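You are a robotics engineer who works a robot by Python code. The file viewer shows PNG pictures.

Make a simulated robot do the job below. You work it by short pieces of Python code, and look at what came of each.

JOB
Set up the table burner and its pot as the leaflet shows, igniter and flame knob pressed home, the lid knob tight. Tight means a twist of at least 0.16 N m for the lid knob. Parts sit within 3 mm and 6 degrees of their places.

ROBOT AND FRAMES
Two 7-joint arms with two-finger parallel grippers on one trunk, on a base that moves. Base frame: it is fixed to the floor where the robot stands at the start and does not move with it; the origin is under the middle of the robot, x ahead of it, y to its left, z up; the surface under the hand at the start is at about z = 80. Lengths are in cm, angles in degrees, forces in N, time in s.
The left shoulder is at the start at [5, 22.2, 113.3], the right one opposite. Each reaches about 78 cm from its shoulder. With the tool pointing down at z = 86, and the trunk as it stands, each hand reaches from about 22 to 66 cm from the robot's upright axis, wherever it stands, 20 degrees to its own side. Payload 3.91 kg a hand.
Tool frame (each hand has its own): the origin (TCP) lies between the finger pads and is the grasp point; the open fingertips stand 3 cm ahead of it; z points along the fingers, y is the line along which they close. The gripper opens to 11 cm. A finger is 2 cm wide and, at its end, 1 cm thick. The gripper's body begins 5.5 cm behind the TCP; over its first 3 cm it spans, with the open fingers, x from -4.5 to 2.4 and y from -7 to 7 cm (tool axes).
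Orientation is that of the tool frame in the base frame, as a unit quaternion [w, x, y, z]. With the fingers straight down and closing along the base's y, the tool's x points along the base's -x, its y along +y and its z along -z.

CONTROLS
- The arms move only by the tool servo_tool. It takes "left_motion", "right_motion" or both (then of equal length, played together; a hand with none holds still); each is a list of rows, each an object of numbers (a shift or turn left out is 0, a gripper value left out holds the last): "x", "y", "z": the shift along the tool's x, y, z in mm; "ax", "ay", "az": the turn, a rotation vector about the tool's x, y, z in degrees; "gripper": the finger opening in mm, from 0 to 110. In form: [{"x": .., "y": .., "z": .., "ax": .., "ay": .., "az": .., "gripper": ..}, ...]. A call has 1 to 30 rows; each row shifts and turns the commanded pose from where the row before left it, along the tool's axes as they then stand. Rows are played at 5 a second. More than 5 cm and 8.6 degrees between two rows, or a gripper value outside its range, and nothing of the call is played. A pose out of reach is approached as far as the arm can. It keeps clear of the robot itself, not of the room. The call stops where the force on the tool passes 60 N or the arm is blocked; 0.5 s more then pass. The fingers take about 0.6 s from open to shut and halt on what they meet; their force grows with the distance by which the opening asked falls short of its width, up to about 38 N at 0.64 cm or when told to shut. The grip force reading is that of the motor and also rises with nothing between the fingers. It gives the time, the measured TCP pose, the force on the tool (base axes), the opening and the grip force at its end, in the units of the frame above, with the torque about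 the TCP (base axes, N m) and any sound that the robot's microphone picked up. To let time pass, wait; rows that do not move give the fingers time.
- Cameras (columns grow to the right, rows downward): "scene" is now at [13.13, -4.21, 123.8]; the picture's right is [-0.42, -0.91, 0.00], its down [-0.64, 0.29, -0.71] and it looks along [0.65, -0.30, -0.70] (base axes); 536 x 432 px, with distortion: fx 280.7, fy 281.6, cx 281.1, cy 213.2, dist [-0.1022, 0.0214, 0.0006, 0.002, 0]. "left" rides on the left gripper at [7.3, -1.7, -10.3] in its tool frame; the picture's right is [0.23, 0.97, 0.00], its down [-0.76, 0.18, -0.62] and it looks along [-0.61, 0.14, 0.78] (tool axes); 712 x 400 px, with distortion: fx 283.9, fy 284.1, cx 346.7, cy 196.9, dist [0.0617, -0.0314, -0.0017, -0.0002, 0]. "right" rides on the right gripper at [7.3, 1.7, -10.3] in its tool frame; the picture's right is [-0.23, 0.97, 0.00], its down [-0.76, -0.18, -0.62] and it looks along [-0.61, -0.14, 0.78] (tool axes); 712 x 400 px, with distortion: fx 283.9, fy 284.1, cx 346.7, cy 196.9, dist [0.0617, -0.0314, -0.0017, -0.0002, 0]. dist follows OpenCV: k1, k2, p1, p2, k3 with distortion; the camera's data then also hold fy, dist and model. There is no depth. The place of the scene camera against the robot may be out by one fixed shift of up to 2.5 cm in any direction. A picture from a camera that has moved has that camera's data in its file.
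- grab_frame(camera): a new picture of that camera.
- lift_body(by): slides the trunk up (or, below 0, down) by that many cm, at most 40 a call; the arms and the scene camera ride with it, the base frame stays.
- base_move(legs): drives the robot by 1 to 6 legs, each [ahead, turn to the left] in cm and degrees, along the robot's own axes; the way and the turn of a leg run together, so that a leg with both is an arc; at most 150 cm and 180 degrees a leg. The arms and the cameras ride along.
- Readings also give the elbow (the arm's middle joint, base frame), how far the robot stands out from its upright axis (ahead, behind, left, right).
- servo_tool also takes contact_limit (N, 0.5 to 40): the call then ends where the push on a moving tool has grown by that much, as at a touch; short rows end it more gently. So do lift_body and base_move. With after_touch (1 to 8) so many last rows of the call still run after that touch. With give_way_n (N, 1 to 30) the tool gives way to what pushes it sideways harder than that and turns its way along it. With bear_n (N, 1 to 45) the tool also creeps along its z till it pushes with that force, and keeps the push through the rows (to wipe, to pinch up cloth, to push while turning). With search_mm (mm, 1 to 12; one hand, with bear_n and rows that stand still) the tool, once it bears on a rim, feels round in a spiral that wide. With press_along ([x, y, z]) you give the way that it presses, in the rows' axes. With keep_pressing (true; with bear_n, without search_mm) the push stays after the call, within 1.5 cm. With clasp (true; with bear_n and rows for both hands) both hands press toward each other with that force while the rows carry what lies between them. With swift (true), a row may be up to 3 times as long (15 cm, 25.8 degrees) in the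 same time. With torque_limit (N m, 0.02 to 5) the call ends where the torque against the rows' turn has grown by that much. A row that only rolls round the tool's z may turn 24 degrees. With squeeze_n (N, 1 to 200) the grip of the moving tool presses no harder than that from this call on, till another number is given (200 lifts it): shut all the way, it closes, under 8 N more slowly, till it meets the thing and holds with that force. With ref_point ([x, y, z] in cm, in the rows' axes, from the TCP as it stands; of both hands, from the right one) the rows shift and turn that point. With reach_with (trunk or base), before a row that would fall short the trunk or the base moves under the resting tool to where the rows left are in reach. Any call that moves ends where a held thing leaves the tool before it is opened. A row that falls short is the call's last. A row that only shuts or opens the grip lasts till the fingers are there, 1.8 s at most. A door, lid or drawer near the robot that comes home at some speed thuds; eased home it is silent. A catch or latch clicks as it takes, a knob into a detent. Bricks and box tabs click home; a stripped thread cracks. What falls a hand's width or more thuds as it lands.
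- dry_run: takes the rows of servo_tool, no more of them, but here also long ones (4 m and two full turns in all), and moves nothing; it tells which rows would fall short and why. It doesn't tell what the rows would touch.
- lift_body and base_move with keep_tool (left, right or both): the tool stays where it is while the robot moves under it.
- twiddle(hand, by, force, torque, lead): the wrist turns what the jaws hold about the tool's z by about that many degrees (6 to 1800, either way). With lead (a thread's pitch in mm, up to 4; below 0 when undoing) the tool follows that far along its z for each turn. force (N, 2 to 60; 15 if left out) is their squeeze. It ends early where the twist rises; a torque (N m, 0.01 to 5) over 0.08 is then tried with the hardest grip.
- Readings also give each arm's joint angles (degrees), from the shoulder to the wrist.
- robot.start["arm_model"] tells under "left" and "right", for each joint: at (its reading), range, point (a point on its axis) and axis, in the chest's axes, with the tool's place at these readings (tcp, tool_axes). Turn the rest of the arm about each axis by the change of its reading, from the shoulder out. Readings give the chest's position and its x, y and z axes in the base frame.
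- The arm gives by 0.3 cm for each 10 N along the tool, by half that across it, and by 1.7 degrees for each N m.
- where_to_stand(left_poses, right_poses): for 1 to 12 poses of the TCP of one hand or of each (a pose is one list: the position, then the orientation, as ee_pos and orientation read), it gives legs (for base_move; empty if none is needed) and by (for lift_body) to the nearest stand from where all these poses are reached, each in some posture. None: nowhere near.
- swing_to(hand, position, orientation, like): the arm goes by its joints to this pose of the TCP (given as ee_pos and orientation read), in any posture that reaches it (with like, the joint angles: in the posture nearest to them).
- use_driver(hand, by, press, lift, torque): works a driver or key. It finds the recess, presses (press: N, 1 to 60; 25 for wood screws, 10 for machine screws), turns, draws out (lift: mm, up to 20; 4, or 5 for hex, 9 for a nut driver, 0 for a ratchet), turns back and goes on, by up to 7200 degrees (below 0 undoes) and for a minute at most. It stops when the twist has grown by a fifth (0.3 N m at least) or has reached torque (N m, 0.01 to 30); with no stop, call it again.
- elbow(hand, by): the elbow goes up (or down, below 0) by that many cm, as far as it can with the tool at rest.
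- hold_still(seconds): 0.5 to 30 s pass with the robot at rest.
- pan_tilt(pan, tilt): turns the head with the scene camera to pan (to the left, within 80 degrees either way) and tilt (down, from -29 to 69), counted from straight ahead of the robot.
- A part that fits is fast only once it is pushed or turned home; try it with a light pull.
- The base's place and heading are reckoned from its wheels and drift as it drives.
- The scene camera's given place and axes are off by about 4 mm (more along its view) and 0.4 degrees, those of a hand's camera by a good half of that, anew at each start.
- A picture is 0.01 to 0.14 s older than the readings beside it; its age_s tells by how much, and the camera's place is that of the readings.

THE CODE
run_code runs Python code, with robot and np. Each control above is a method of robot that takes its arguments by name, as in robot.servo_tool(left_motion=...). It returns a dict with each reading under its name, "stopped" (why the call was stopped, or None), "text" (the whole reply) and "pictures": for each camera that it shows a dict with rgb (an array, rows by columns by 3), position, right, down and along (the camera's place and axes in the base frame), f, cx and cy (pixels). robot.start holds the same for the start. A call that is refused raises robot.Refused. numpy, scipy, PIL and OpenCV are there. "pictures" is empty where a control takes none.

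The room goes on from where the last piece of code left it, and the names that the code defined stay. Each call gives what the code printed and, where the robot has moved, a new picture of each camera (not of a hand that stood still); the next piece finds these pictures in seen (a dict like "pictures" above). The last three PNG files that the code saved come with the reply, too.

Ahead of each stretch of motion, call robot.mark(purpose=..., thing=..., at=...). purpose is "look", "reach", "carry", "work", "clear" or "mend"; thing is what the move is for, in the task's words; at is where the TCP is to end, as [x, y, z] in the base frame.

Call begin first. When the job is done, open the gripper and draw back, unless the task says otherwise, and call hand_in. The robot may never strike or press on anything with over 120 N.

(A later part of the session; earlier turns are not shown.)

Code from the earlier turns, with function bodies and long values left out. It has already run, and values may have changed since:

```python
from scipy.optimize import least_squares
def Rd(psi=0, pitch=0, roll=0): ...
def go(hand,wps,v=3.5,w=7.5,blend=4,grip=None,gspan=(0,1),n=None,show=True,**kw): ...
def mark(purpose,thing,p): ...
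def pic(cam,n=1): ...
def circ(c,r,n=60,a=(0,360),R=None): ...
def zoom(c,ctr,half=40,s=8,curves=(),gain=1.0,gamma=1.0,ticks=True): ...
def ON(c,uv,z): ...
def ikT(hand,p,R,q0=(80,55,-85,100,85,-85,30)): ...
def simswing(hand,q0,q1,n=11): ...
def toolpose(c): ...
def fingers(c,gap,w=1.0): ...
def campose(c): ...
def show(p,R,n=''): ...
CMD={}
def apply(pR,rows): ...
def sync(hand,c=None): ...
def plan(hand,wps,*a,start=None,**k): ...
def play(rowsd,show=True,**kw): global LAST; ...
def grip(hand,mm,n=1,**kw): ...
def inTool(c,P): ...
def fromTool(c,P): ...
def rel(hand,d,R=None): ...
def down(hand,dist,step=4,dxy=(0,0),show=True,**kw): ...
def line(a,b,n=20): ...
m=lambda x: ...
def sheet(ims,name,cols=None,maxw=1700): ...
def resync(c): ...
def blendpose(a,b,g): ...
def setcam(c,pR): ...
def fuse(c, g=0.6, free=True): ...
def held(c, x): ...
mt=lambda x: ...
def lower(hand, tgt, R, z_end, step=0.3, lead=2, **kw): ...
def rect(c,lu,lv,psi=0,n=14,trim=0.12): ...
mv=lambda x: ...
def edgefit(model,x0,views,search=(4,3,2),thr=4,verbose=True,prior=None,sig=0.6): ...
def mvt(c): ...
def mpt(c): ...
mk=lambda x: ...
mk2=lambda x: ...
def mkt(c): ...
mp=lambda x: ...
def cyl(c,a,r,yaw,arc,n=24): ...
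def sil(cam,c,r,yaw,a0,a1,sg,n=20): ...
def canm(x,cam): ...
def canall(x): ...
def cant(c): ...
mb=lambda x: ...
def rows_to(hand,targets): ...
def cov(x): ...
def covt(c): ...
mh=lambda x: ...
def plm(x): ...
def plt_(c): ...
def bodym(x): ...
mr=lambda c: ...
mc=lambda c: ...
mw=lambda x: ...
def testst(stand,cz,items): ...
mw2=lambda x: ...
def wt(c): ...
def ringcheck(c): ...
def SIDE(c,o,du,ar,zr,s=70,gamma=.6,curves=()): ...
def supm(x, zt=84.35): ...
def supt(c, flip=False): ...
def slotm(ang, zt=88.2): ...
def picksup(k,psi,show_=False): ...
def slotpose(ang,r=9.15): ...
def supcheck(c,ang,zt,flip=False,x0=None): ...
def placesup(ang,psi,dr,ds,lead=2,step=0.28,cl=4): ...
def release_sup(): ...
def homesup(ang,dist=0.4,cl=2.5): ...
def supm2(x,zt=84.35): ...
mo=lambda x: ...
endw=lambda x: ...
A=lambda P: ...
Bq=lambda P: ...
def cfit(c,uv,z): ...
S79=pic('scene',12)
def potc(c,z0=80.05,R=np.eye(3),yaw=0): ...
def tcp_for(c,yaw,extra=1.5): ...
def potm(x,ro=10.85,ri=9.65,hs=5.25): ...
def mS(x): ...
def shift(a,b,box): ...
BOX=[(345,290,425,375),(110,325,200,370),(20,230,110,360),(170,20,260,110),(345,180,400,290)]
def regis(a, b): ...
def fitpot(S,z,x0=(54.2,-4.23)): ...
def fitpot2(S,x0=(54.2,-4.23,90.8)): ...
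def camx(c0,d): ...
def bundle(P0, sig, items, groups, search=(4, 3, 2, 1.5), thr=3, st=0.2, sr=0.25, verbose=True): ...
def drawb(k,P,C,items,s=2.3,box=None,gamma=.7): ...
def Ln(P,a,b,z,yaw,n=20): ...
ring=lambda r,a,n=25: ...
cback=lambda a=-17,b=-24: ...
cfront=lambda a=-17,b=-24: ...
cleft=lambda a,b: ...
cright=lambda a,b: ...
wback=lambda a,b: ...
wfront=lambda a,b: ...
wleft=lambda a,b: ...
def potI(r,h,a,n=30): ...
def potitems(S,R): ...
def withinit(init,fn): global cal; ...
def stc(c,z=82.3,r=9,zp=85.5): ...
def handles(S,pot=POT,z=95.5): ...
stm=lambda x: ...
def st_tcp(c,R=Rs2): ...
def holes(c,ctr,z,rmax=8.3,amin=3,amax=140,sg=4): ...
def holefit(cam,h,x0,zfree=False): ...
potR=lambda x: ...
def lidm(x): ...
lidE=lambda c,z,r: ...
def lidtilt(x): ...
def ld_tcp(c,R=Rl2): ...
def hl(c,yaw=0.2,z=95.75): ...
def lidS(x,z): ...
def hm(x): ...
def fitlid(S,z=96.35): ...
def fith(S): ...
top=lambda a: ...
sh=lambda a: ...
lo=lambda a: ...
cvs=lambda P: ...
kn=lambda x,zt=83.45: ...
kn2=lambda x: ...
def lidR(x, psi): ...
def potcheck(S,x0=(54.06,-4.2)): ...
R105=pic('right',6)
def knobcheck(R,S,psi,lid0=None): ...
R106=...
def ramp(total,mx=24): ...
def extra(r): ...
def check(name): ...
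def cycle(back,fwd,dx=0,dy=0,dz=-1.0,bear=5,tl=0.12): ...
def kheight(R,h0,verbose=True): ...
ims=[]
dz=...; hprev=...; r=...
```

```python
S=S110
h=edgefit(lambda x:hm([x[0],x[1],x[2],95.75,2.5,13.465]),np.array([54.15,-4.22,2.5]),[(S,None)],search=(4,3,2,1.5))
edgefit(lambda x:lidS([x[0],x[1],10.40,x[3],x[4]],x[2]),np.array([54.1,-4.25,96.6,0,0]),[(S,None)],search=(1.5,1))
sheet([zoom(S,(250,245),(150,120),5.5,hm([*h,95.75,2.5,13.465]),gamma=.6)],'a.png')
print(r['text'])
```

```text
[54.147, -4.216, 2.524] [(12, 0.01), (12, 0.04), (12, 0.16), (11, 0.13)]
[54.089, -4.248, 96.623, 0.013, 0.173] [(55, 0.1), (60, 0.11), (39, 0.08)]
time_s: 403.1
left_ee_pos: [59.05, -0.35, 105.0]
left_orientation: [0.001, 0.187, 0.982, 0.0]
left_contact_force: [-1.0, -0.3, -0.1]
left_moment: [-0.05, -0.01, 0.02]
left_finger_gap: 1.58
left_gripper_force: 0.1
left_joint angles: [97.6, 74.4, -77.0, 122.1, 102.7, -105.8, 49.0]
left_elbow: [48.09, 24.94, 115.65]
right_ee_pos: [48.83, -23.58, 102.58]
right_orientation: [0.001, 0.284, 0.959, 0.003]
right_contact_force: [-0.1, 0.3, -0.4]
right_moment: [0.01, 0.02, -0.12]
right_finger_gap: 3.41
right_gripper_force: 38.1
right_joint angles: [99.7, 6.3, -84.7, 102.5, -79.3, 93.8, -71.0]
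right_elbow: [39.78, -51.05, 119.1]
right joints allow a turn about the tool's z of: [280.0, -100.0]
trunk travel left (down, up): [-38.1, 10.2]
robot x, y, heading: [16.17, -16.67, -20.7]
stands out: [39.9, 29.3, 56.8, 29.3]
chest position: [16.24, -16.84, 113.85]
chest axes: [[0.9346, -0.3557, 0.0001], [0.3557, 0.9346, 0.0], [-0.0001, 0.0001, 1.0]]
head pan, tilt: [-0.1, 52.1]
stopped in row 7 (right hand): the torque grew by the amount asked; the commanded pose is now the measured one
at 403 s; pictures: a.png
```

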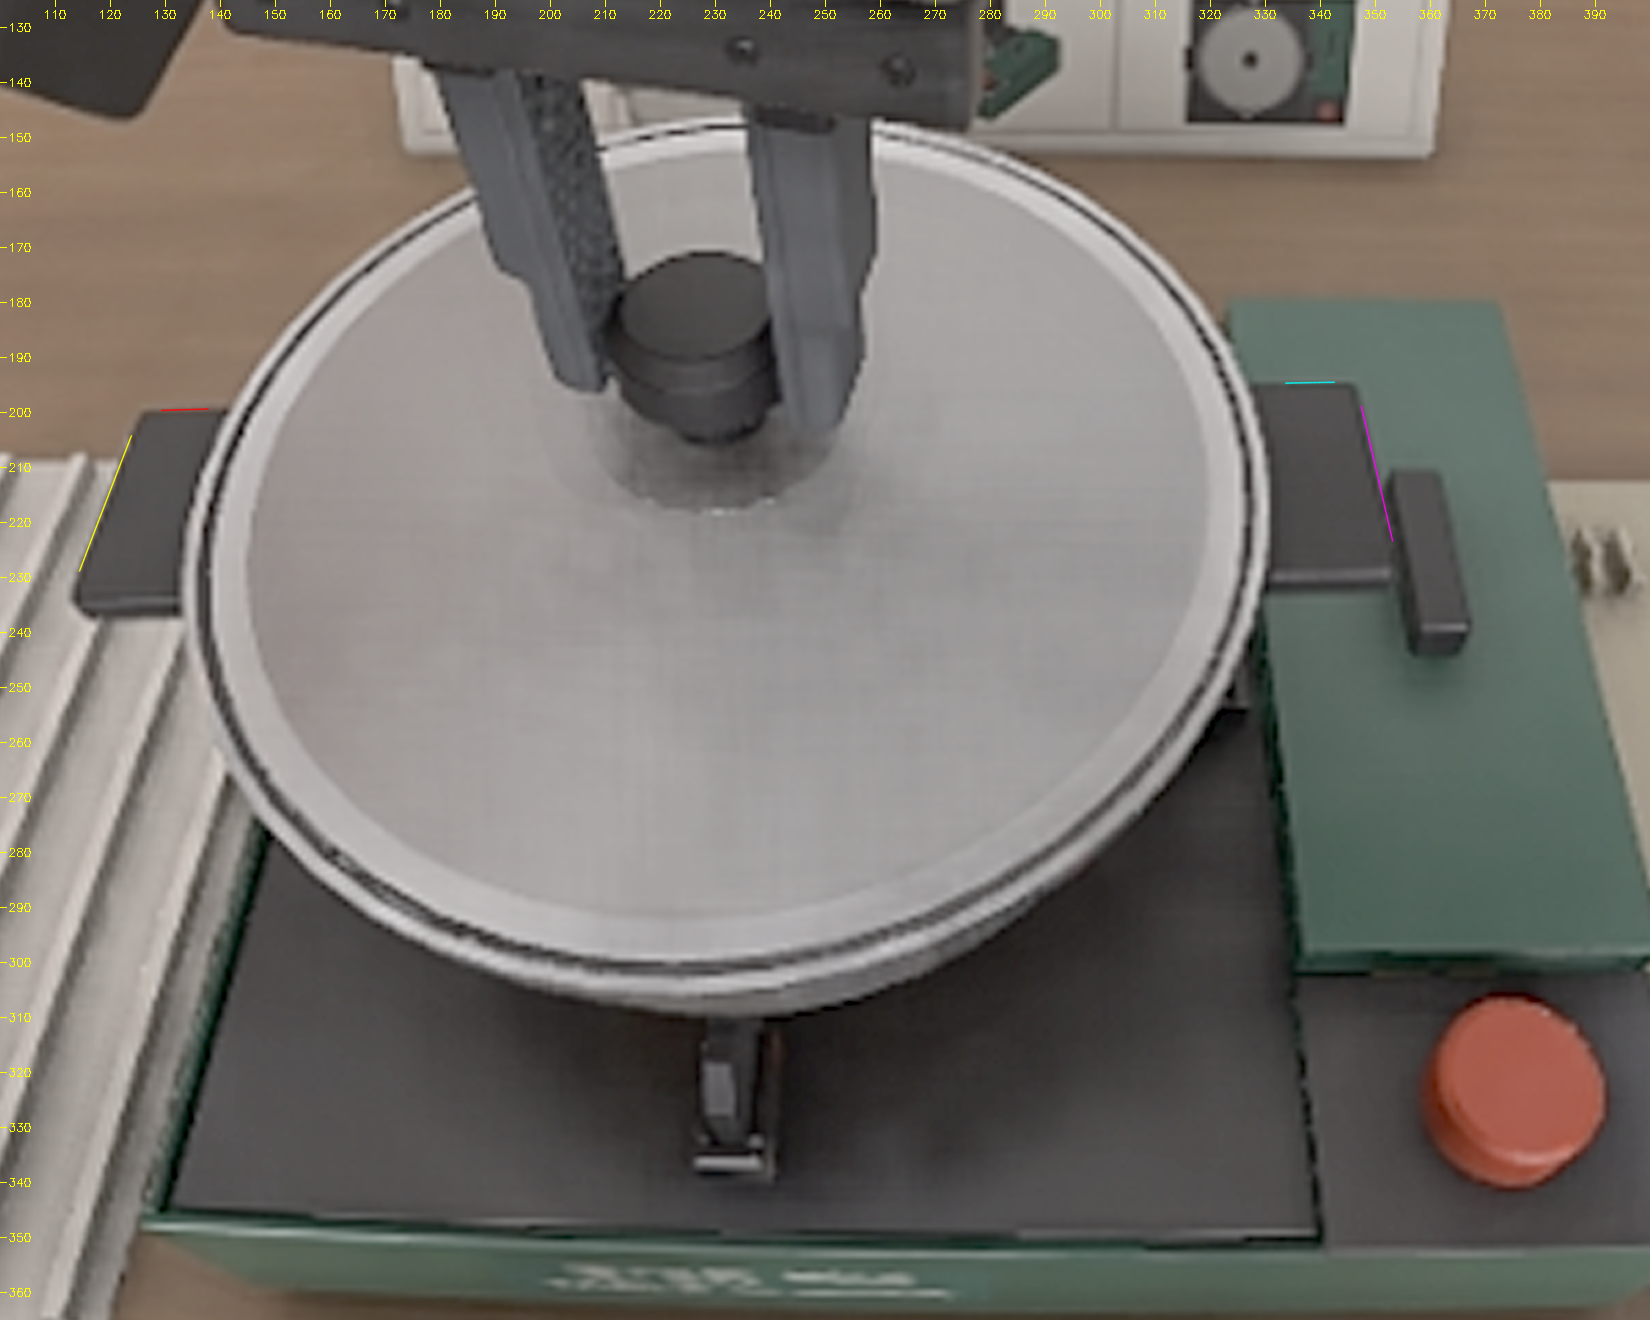

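```python
def tighten(deg,bear,n=4):
    r=play({'right':[{'x':0}]*2+[{'az':deg/n}]*n+[{'x':0}]*3},bear_n=bear);extra(r)
    return r
def state(name,yaw0):
    S=pic('scene',8);R=pic('right',6);globals()['S'+name]=S;globals()['R'+name]=R
    h=edgefit(lambda x:hm([x[0],x[1],x[2],95.75,2.5,13.465]),np.array([54.15,-4.22,yaw0]),[(S,None)],search=(5,3,2,1.5))
    print('Mz readings',[robot.grab_frame(camera='scene')['right_moment'][2] for i in range(3)])
    return h
r=tighten(2.6,18)
h=state('111',2.0)
```

```text
t=405.0 stopped=None
 right T=[ 54.07  -4.22 102.56] psi=-13.3 z=[0.004, 0.004, -1.0] F=[ 0.94 -1.03 17.4 ] M=[-0.2   0.12  0.22] gap=3.41 gf=37.7 q=[100, 6, -85, 102, -79, 94, -69]
  | right joints allow a turn about the tool's z of: [270.0, -100.0]
  cmd-meas [0. 0. 0.] [0. 0. 0.]
[54.119, -4.22, 1.143] [(12, 0.01), (12, 0.01), (12, 0.1), (12, 0.12)]
Traceback (most recent call last):
  File "code155", line 10, in <module>
    h=state('111',2.0)
  File "code155", line 7, in state
    print('Mz readings',[robot.grab_frame(camera='scene')['right_moment'][2] for i in range(3)])
                         ~~~~~~~~~~~~~~~~~~~~~~~~~~~~~~~~^^^^^^^^^^^^^^^^
KeyError: 'right_moment'
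at 405 s; pictures: scene
```

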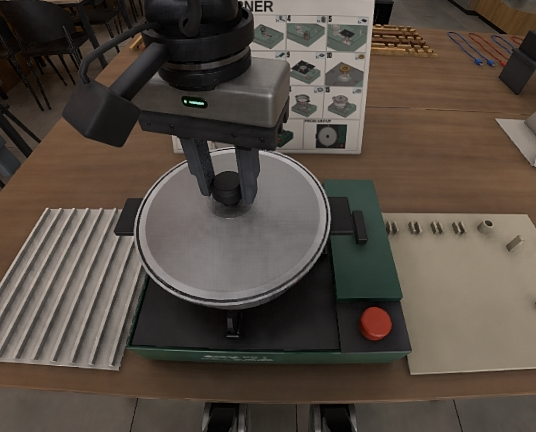

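```python
def state(name,yaw0):
    S=pic('scene',8);R=pic('right',6);globals()['S'+name]=S;globals()['R'+name]=R
    return edgefit(lambda x:hm([x[0],x[1],x[2],95.75,2.5,13.465]),np.array([54.15,-4.22,yaw0]),[(S,None)],search=(5,3,2,1.5))
r=play({'right':[{'x':0}]+[{'az':0.2}]*2+[{'x':0}]*2},bear_n=22);extra(r)
h=state('112',1.0)
```

```text
t=406.2 stopped=None
 right T=[ 54.06  -4.22 102.55] psi=-13.7 z=[0.008, 0.007, -1.0] F=[ 0.78 -1.73 22.3 ] M=[-0.16  0.12  0.22] gap=3.41 gf=37.6 q=[100, 6, -85, 103, -80, 94, -69]
  | right joints allow a turn about the tool's z of: [270.0, -100.0]
  cmd-meas [0. 0. 0.] [0. 0. 0.]
[54.112, -4.213, 1.129] [(12, 0.0), (12, 0.03), (12, 0.06), (12, 0.14)]
at 406 s; pictures: scene
```

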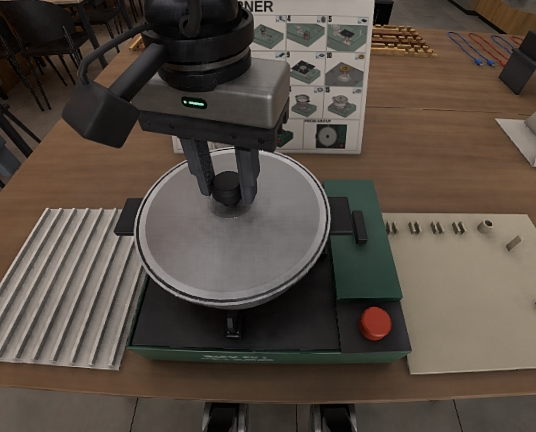

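```python
r=play({'right':[{'az':0.4}]*10+[{'x':0}]*2},bear_n=22,torque_limit=0.08);extra(r)
h=state('113',1.0)
```

```text
t=408.8 stopped=None
 right T=[ 54.06  -4.21 102.55] psi=-17.9 z=[0.006, 0.006, -1.0] F=[ 0.15 -2.3  21.9 ] M=[-0.2  -0.08  0.31] gap=3.41 gf=38.3 q=[100, 6, -85, 102, -79, 93, -65]
  | right joints allow a turn about the tool's z of: [270.0, -100.0]
  cmd-meas [0. 0. 0.] [0. 0. 0.]
[54.121, -4.205, 1.022] [(12, 0.01), (12, 0.0), (12, 0.09), (12, 0.2)]
at 409 s; pictures: scene, right
```

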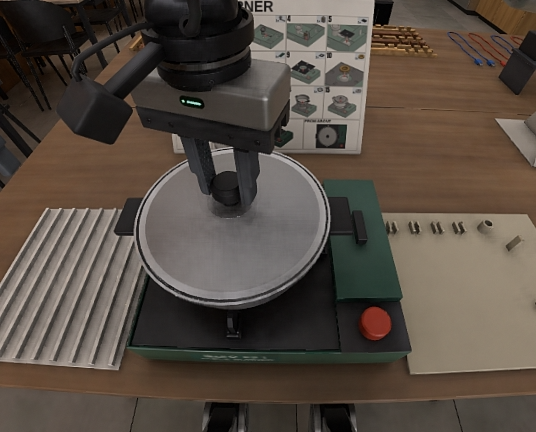

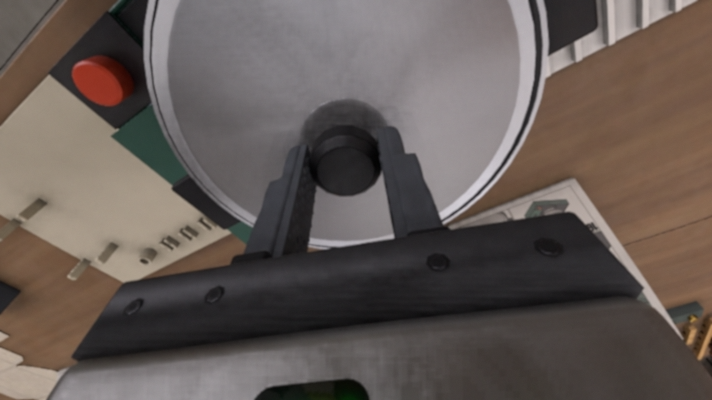

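```python
mark('clear','lid knob',[52,-30,107])
r=play({'right':[{'z':-3.0},{'z':-2.8,'az':-0.4},{'z':-0.8,'gripper':50},{'x':0}]});extra(r)
sync('right')
h=state('114',0.6)
def potcheck(S,x0=(54.06,-4.2),yaw0=0.5):
    x=edgefit(lambda x:[circ([x[0],x[1],96.66],10.891,60,(100,200)),circ([x[0],x[1],96.66],10.891,60,(200,340))],np.array(x0),[(S,None)],search=(2,1.5,1),verbose=False)
    ds=[]
    for bx,z in zip(BOX[:2],(88,87)):
        s,cc=shift(S79,S,bx);uv=np.array([(bx[0]+bx[2])/2,(bx[1]+bx[3])/2]);ds.append((ON(S,uv+s,z)-ON(S79,uv,z))[:2])
    h=edgefit(lambda x:hm([x[0],x[1],x[2],95.75,2.5,13.465]),np.array([x[0]+0.1,x[1],yaw0]),[(S,None)],search=(4,3,2,1.5),verbose=False)
    d=np.mean(ds,0);print('pot rim',np.round(x-d,3),'handles',np.round(h[:2]-d-[0.1,0],3),'yaw',round(h[2],2),'cam drift',np.round(ds,2).tolist())
    return x-d
potcheck(S114)
edgefit(lambda x:lidS([x[0],x[1],10.40,x[3],x[4]],x[2]),np.array([54.08,-4.23,96.6,0,0]),[(S114,None)],search=(1.5,1))
sheet([zoom(S114,(230,195),(40,35),16,gamma=.6)],'a.png')
```

```text
t=409.9 stopped=None
 right T=[ 54.13  -4.3  102.2 ] psi=-18.0 z=[0.004, 0.006, -1.0] F=[-0.15 -0.17  0.  ] M=[-0.02 -0.03  0.04] gap=5.04 gf=0.0 q=[100, 6, -85, 103, -80, 93, -65]
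  | right joints allow a turn about the tool's z of: [270.0, -100.0]
  cmd-meas [-0.07  0.09  1.01] [ 0.   -0.12  0.51]
[54.137, -4.232, 1.168] [(12, 0.01), (12, 0.01), (12, 0.06), (12, 0.1)]
pot rim [54.07 -4.26] handles [54.07 -4.24] yaw 1.17 cam drift [[-0.09, 0.03], [0.01, -0.02]]
[54.101, -4.252, 96.589, 0.046, 0.179] [(56, 0.09), (60, 0.12), (36, 0.08)]
at 410 s; pictures: scene, right, a.png
```

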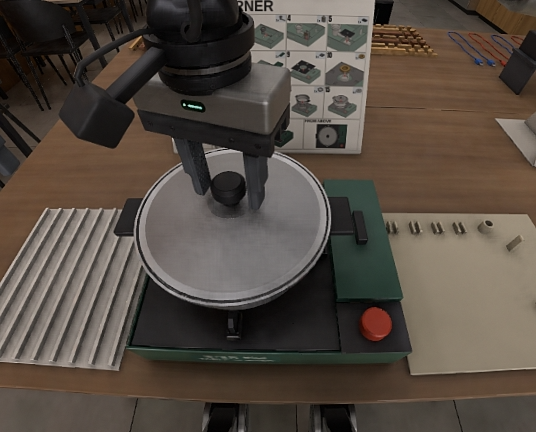

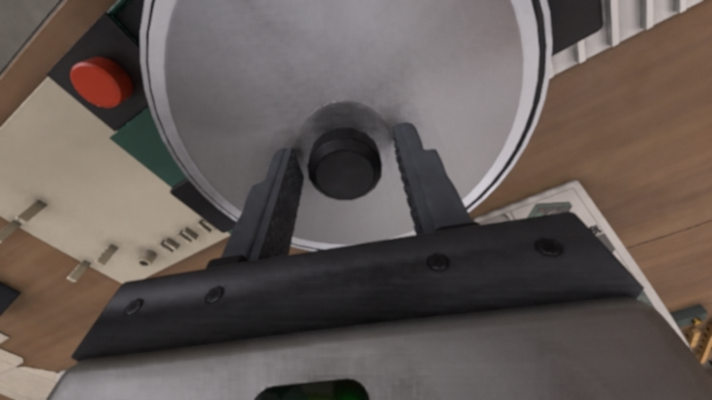

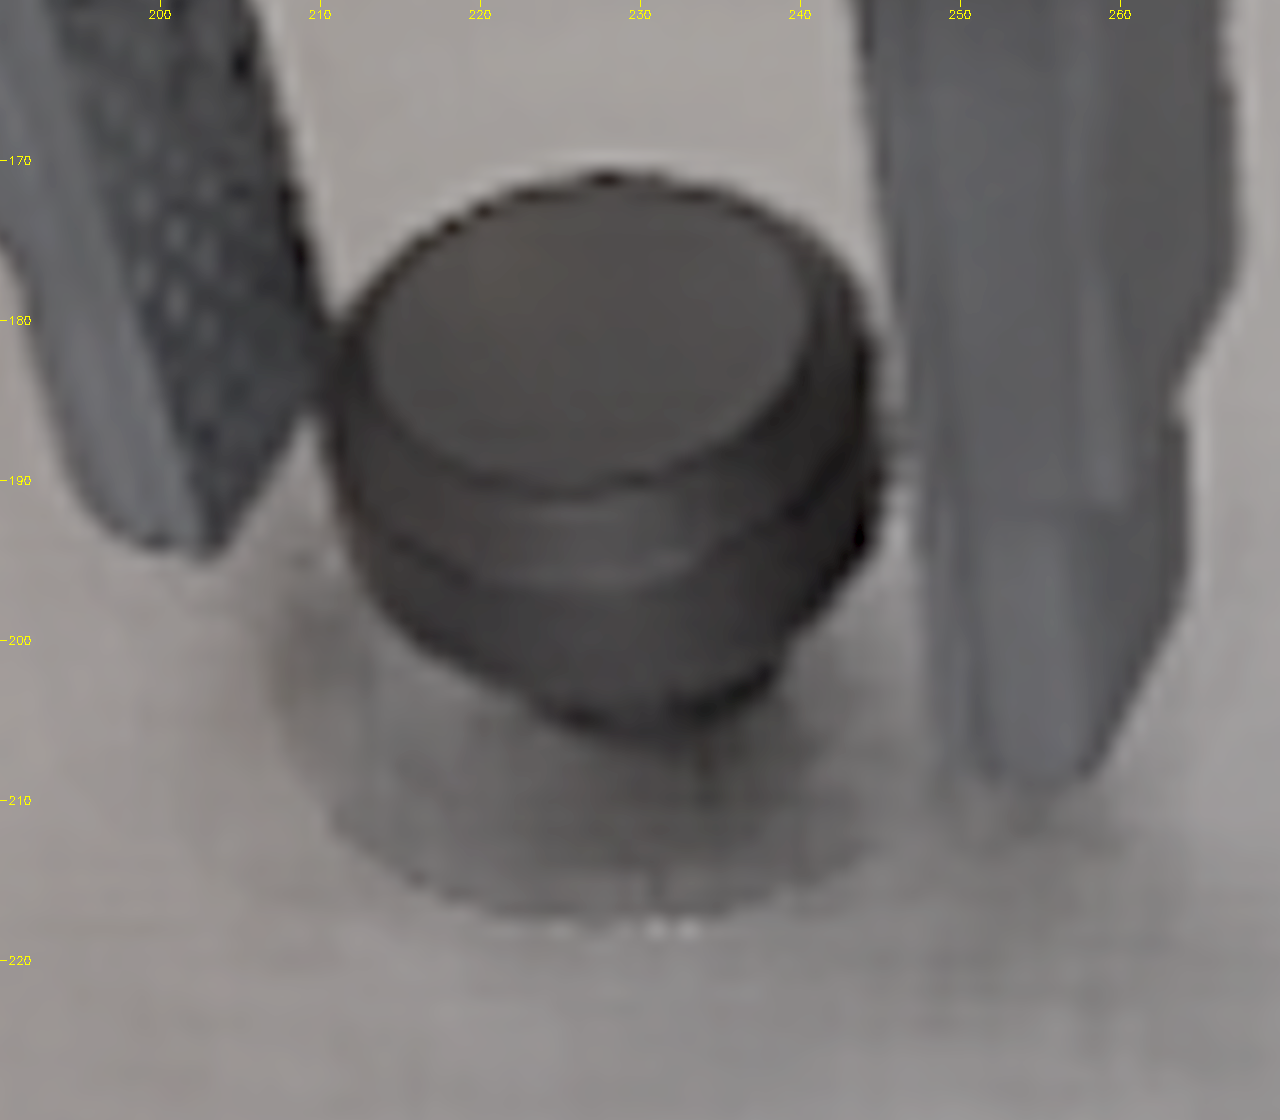

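```python
ax=np.array([54.10,-4.25]);S=S114
def rz(pts,z0):
    s=least_squares(lambda x:[np.linalg.norm(ON(S,q,x[0])[:2]-ax)-x[1] for q in pts],[z0,1.2]);return np.round(s.x,2),np.round(np.std(s.fun),3)
Z=lambda P:np.array(P)/16+[190,160]
print('stem bottom',rz(Z([(525,700),(570,727),(650,742),(720,725),(772,690),(787,650)]),98.4))
print('top',rz(Z([(372,345),(410,440),(480,480),(570,492),(680,470),(770,410),(808,320),(770,235),(480,225)]),101))
print('flat',rz(Z([(270,660),(285,750),(335,825),(420,885),(560,918),(660,918),(800,885),(870,850)]),98.3))
p0,R0_=CMD['right']
w=[(p0+[0,0,5.0],R0_),(np.array([52,-30,107.]),Rd(-10,0,0))]
r=go('right',w,v=3.2,w=7.5,blend=3)
S115=pic('scene',10);R115=pic('right',4);L115=pic('left',4)
potcheck(S115,yaw0=1.1)
edgefit(lambda x:lidS([x[0],x[1],10.40,x[3],x[4]],x[2]),np.array([54.08,-4.23,96.6,0,0]),[(S115,None)],search=(1.5,1))
sheet([zoom(S115,(268,216),(268,216),3,gamma=.8,ticks=False)],'a.png')
sheet([zoom(S115,(230,195),(40,35),16,gamma=.6)],'b.png')
```

```text
stem bottom (array([98.23,  0.96]), np.float64(0.026))
top (array([101.06,   1.33]), np.float64(0.032))
flat (array([98.35,  2.51]), np.float64(0.015))
t=412.7 stopped=None
 right T=[ 51.88 -29.97 106.8 ] psi=-10.3 z=[-0.0, 0.002, -1.0] F=[-0.61  0.19  0.1 ] M=[ 0.01 -0.01  0.02] gap=5.04 gf=0.0 q=[99, 58, -71, 130, -69, 106, -94]
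  | right joints allow a turn about the tool's z of: [270.0, -80.0]
  cmd-meas [ 0.12 -0.03  0.2 ] [-0.11 -0.01  0.27]
pot rim [54.06 -4.25] handles [54.07 -4.24] yaw 1.27 cam drift [[-0.05, 0.02], [0.01, 0.0]]
[54.099, -4.24, 96.6, 0.022, 0.197] [(60, 0.08), (60, 0.1), (40, 0.08)]
at 413 s; pictures: scene, right, a.png, b.png
```

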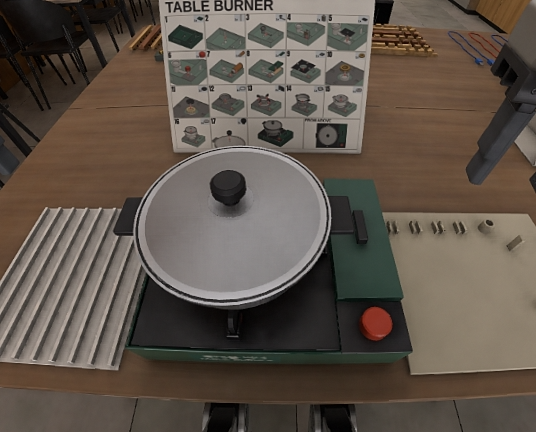

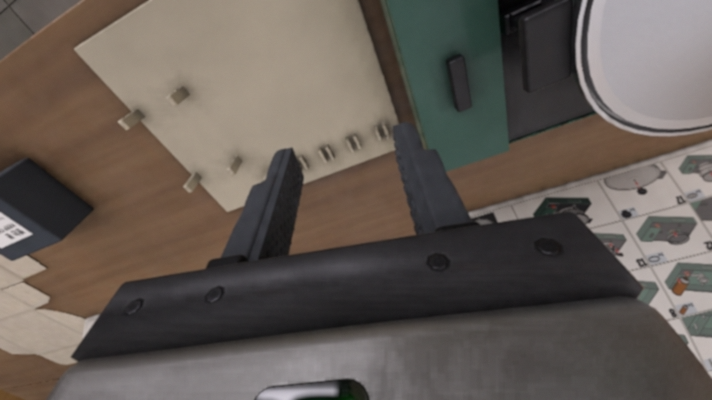

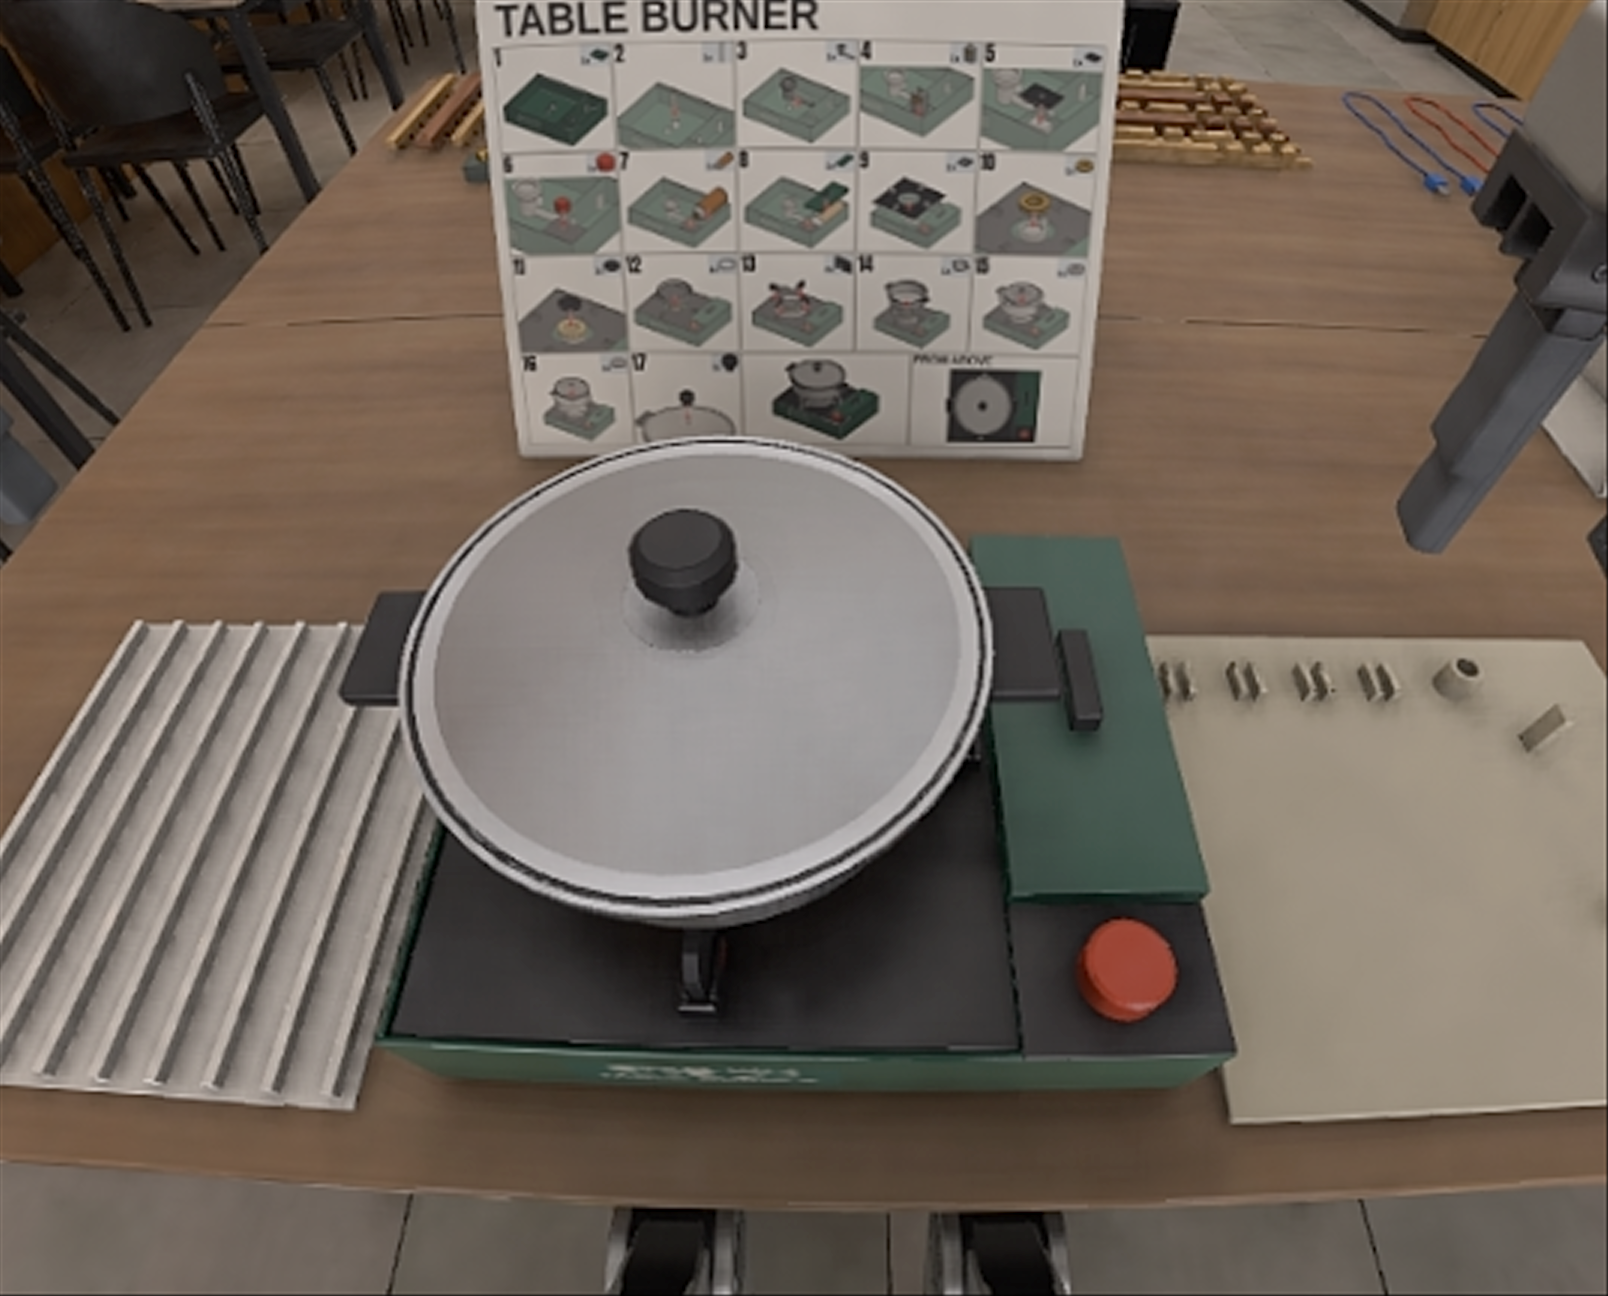

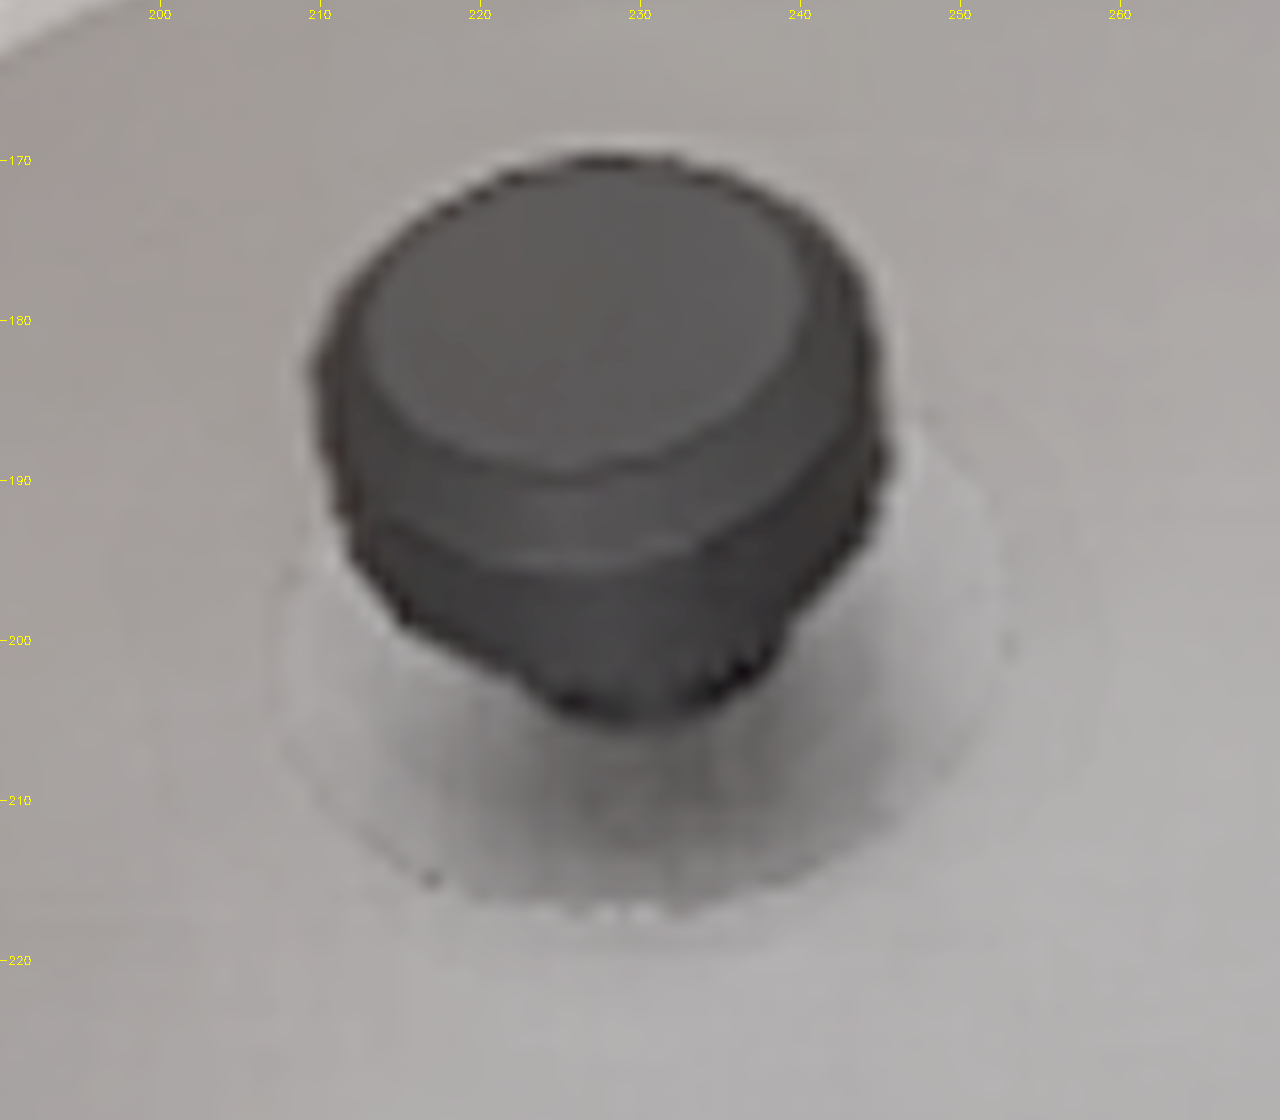

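```python
ims=[zoom(S,np.array([43.8,-4.3,88.5]),(26,26),14,gamma=.5) for S in (S79,S115)]
ims+=[zoom(S,np.array([45,-20.5,88.5]),(52,52),7,gamma=.6) for S in (S79,S115)]
sheet(ims,'a.png',2)
a=zoom(R115,(540,70),(90,70),5,gamma=.5);b=zoom(L115,(150,70),(90,70),5,gamma=.5)
sheet([a,b],'b.png',2,maxw=1800)
```

```text
at 413 s; pictures: a.png, b.png
```

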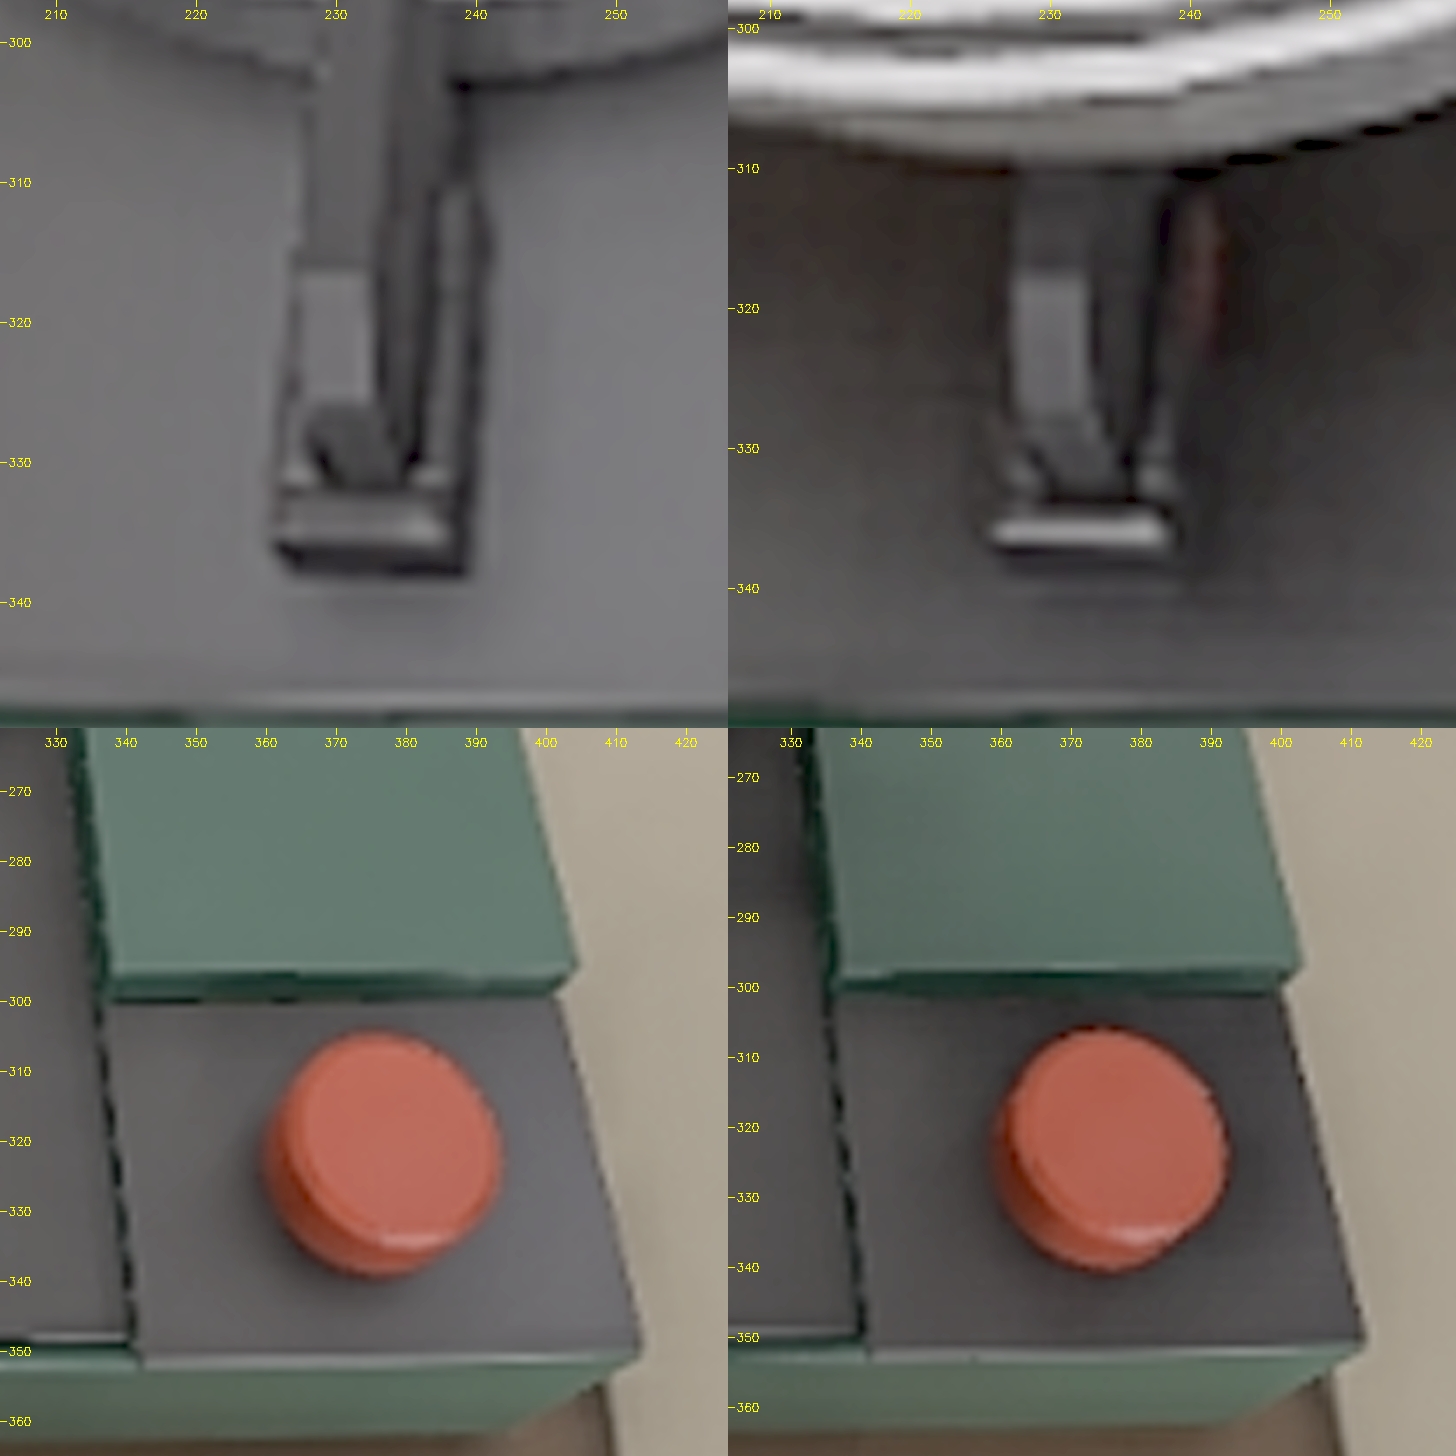

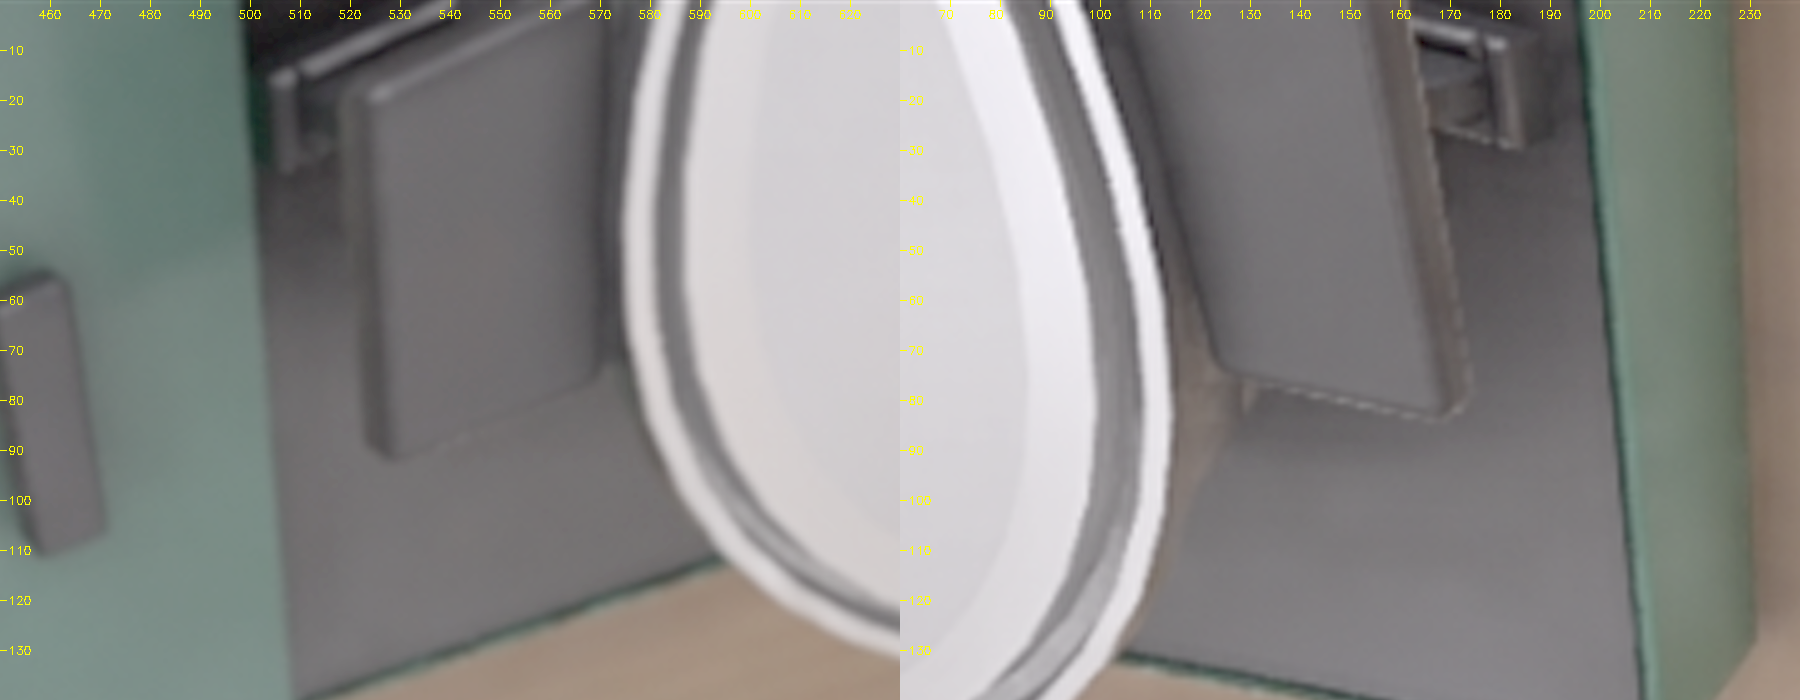

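Request:
hand_in()

```text
Handed in.
```

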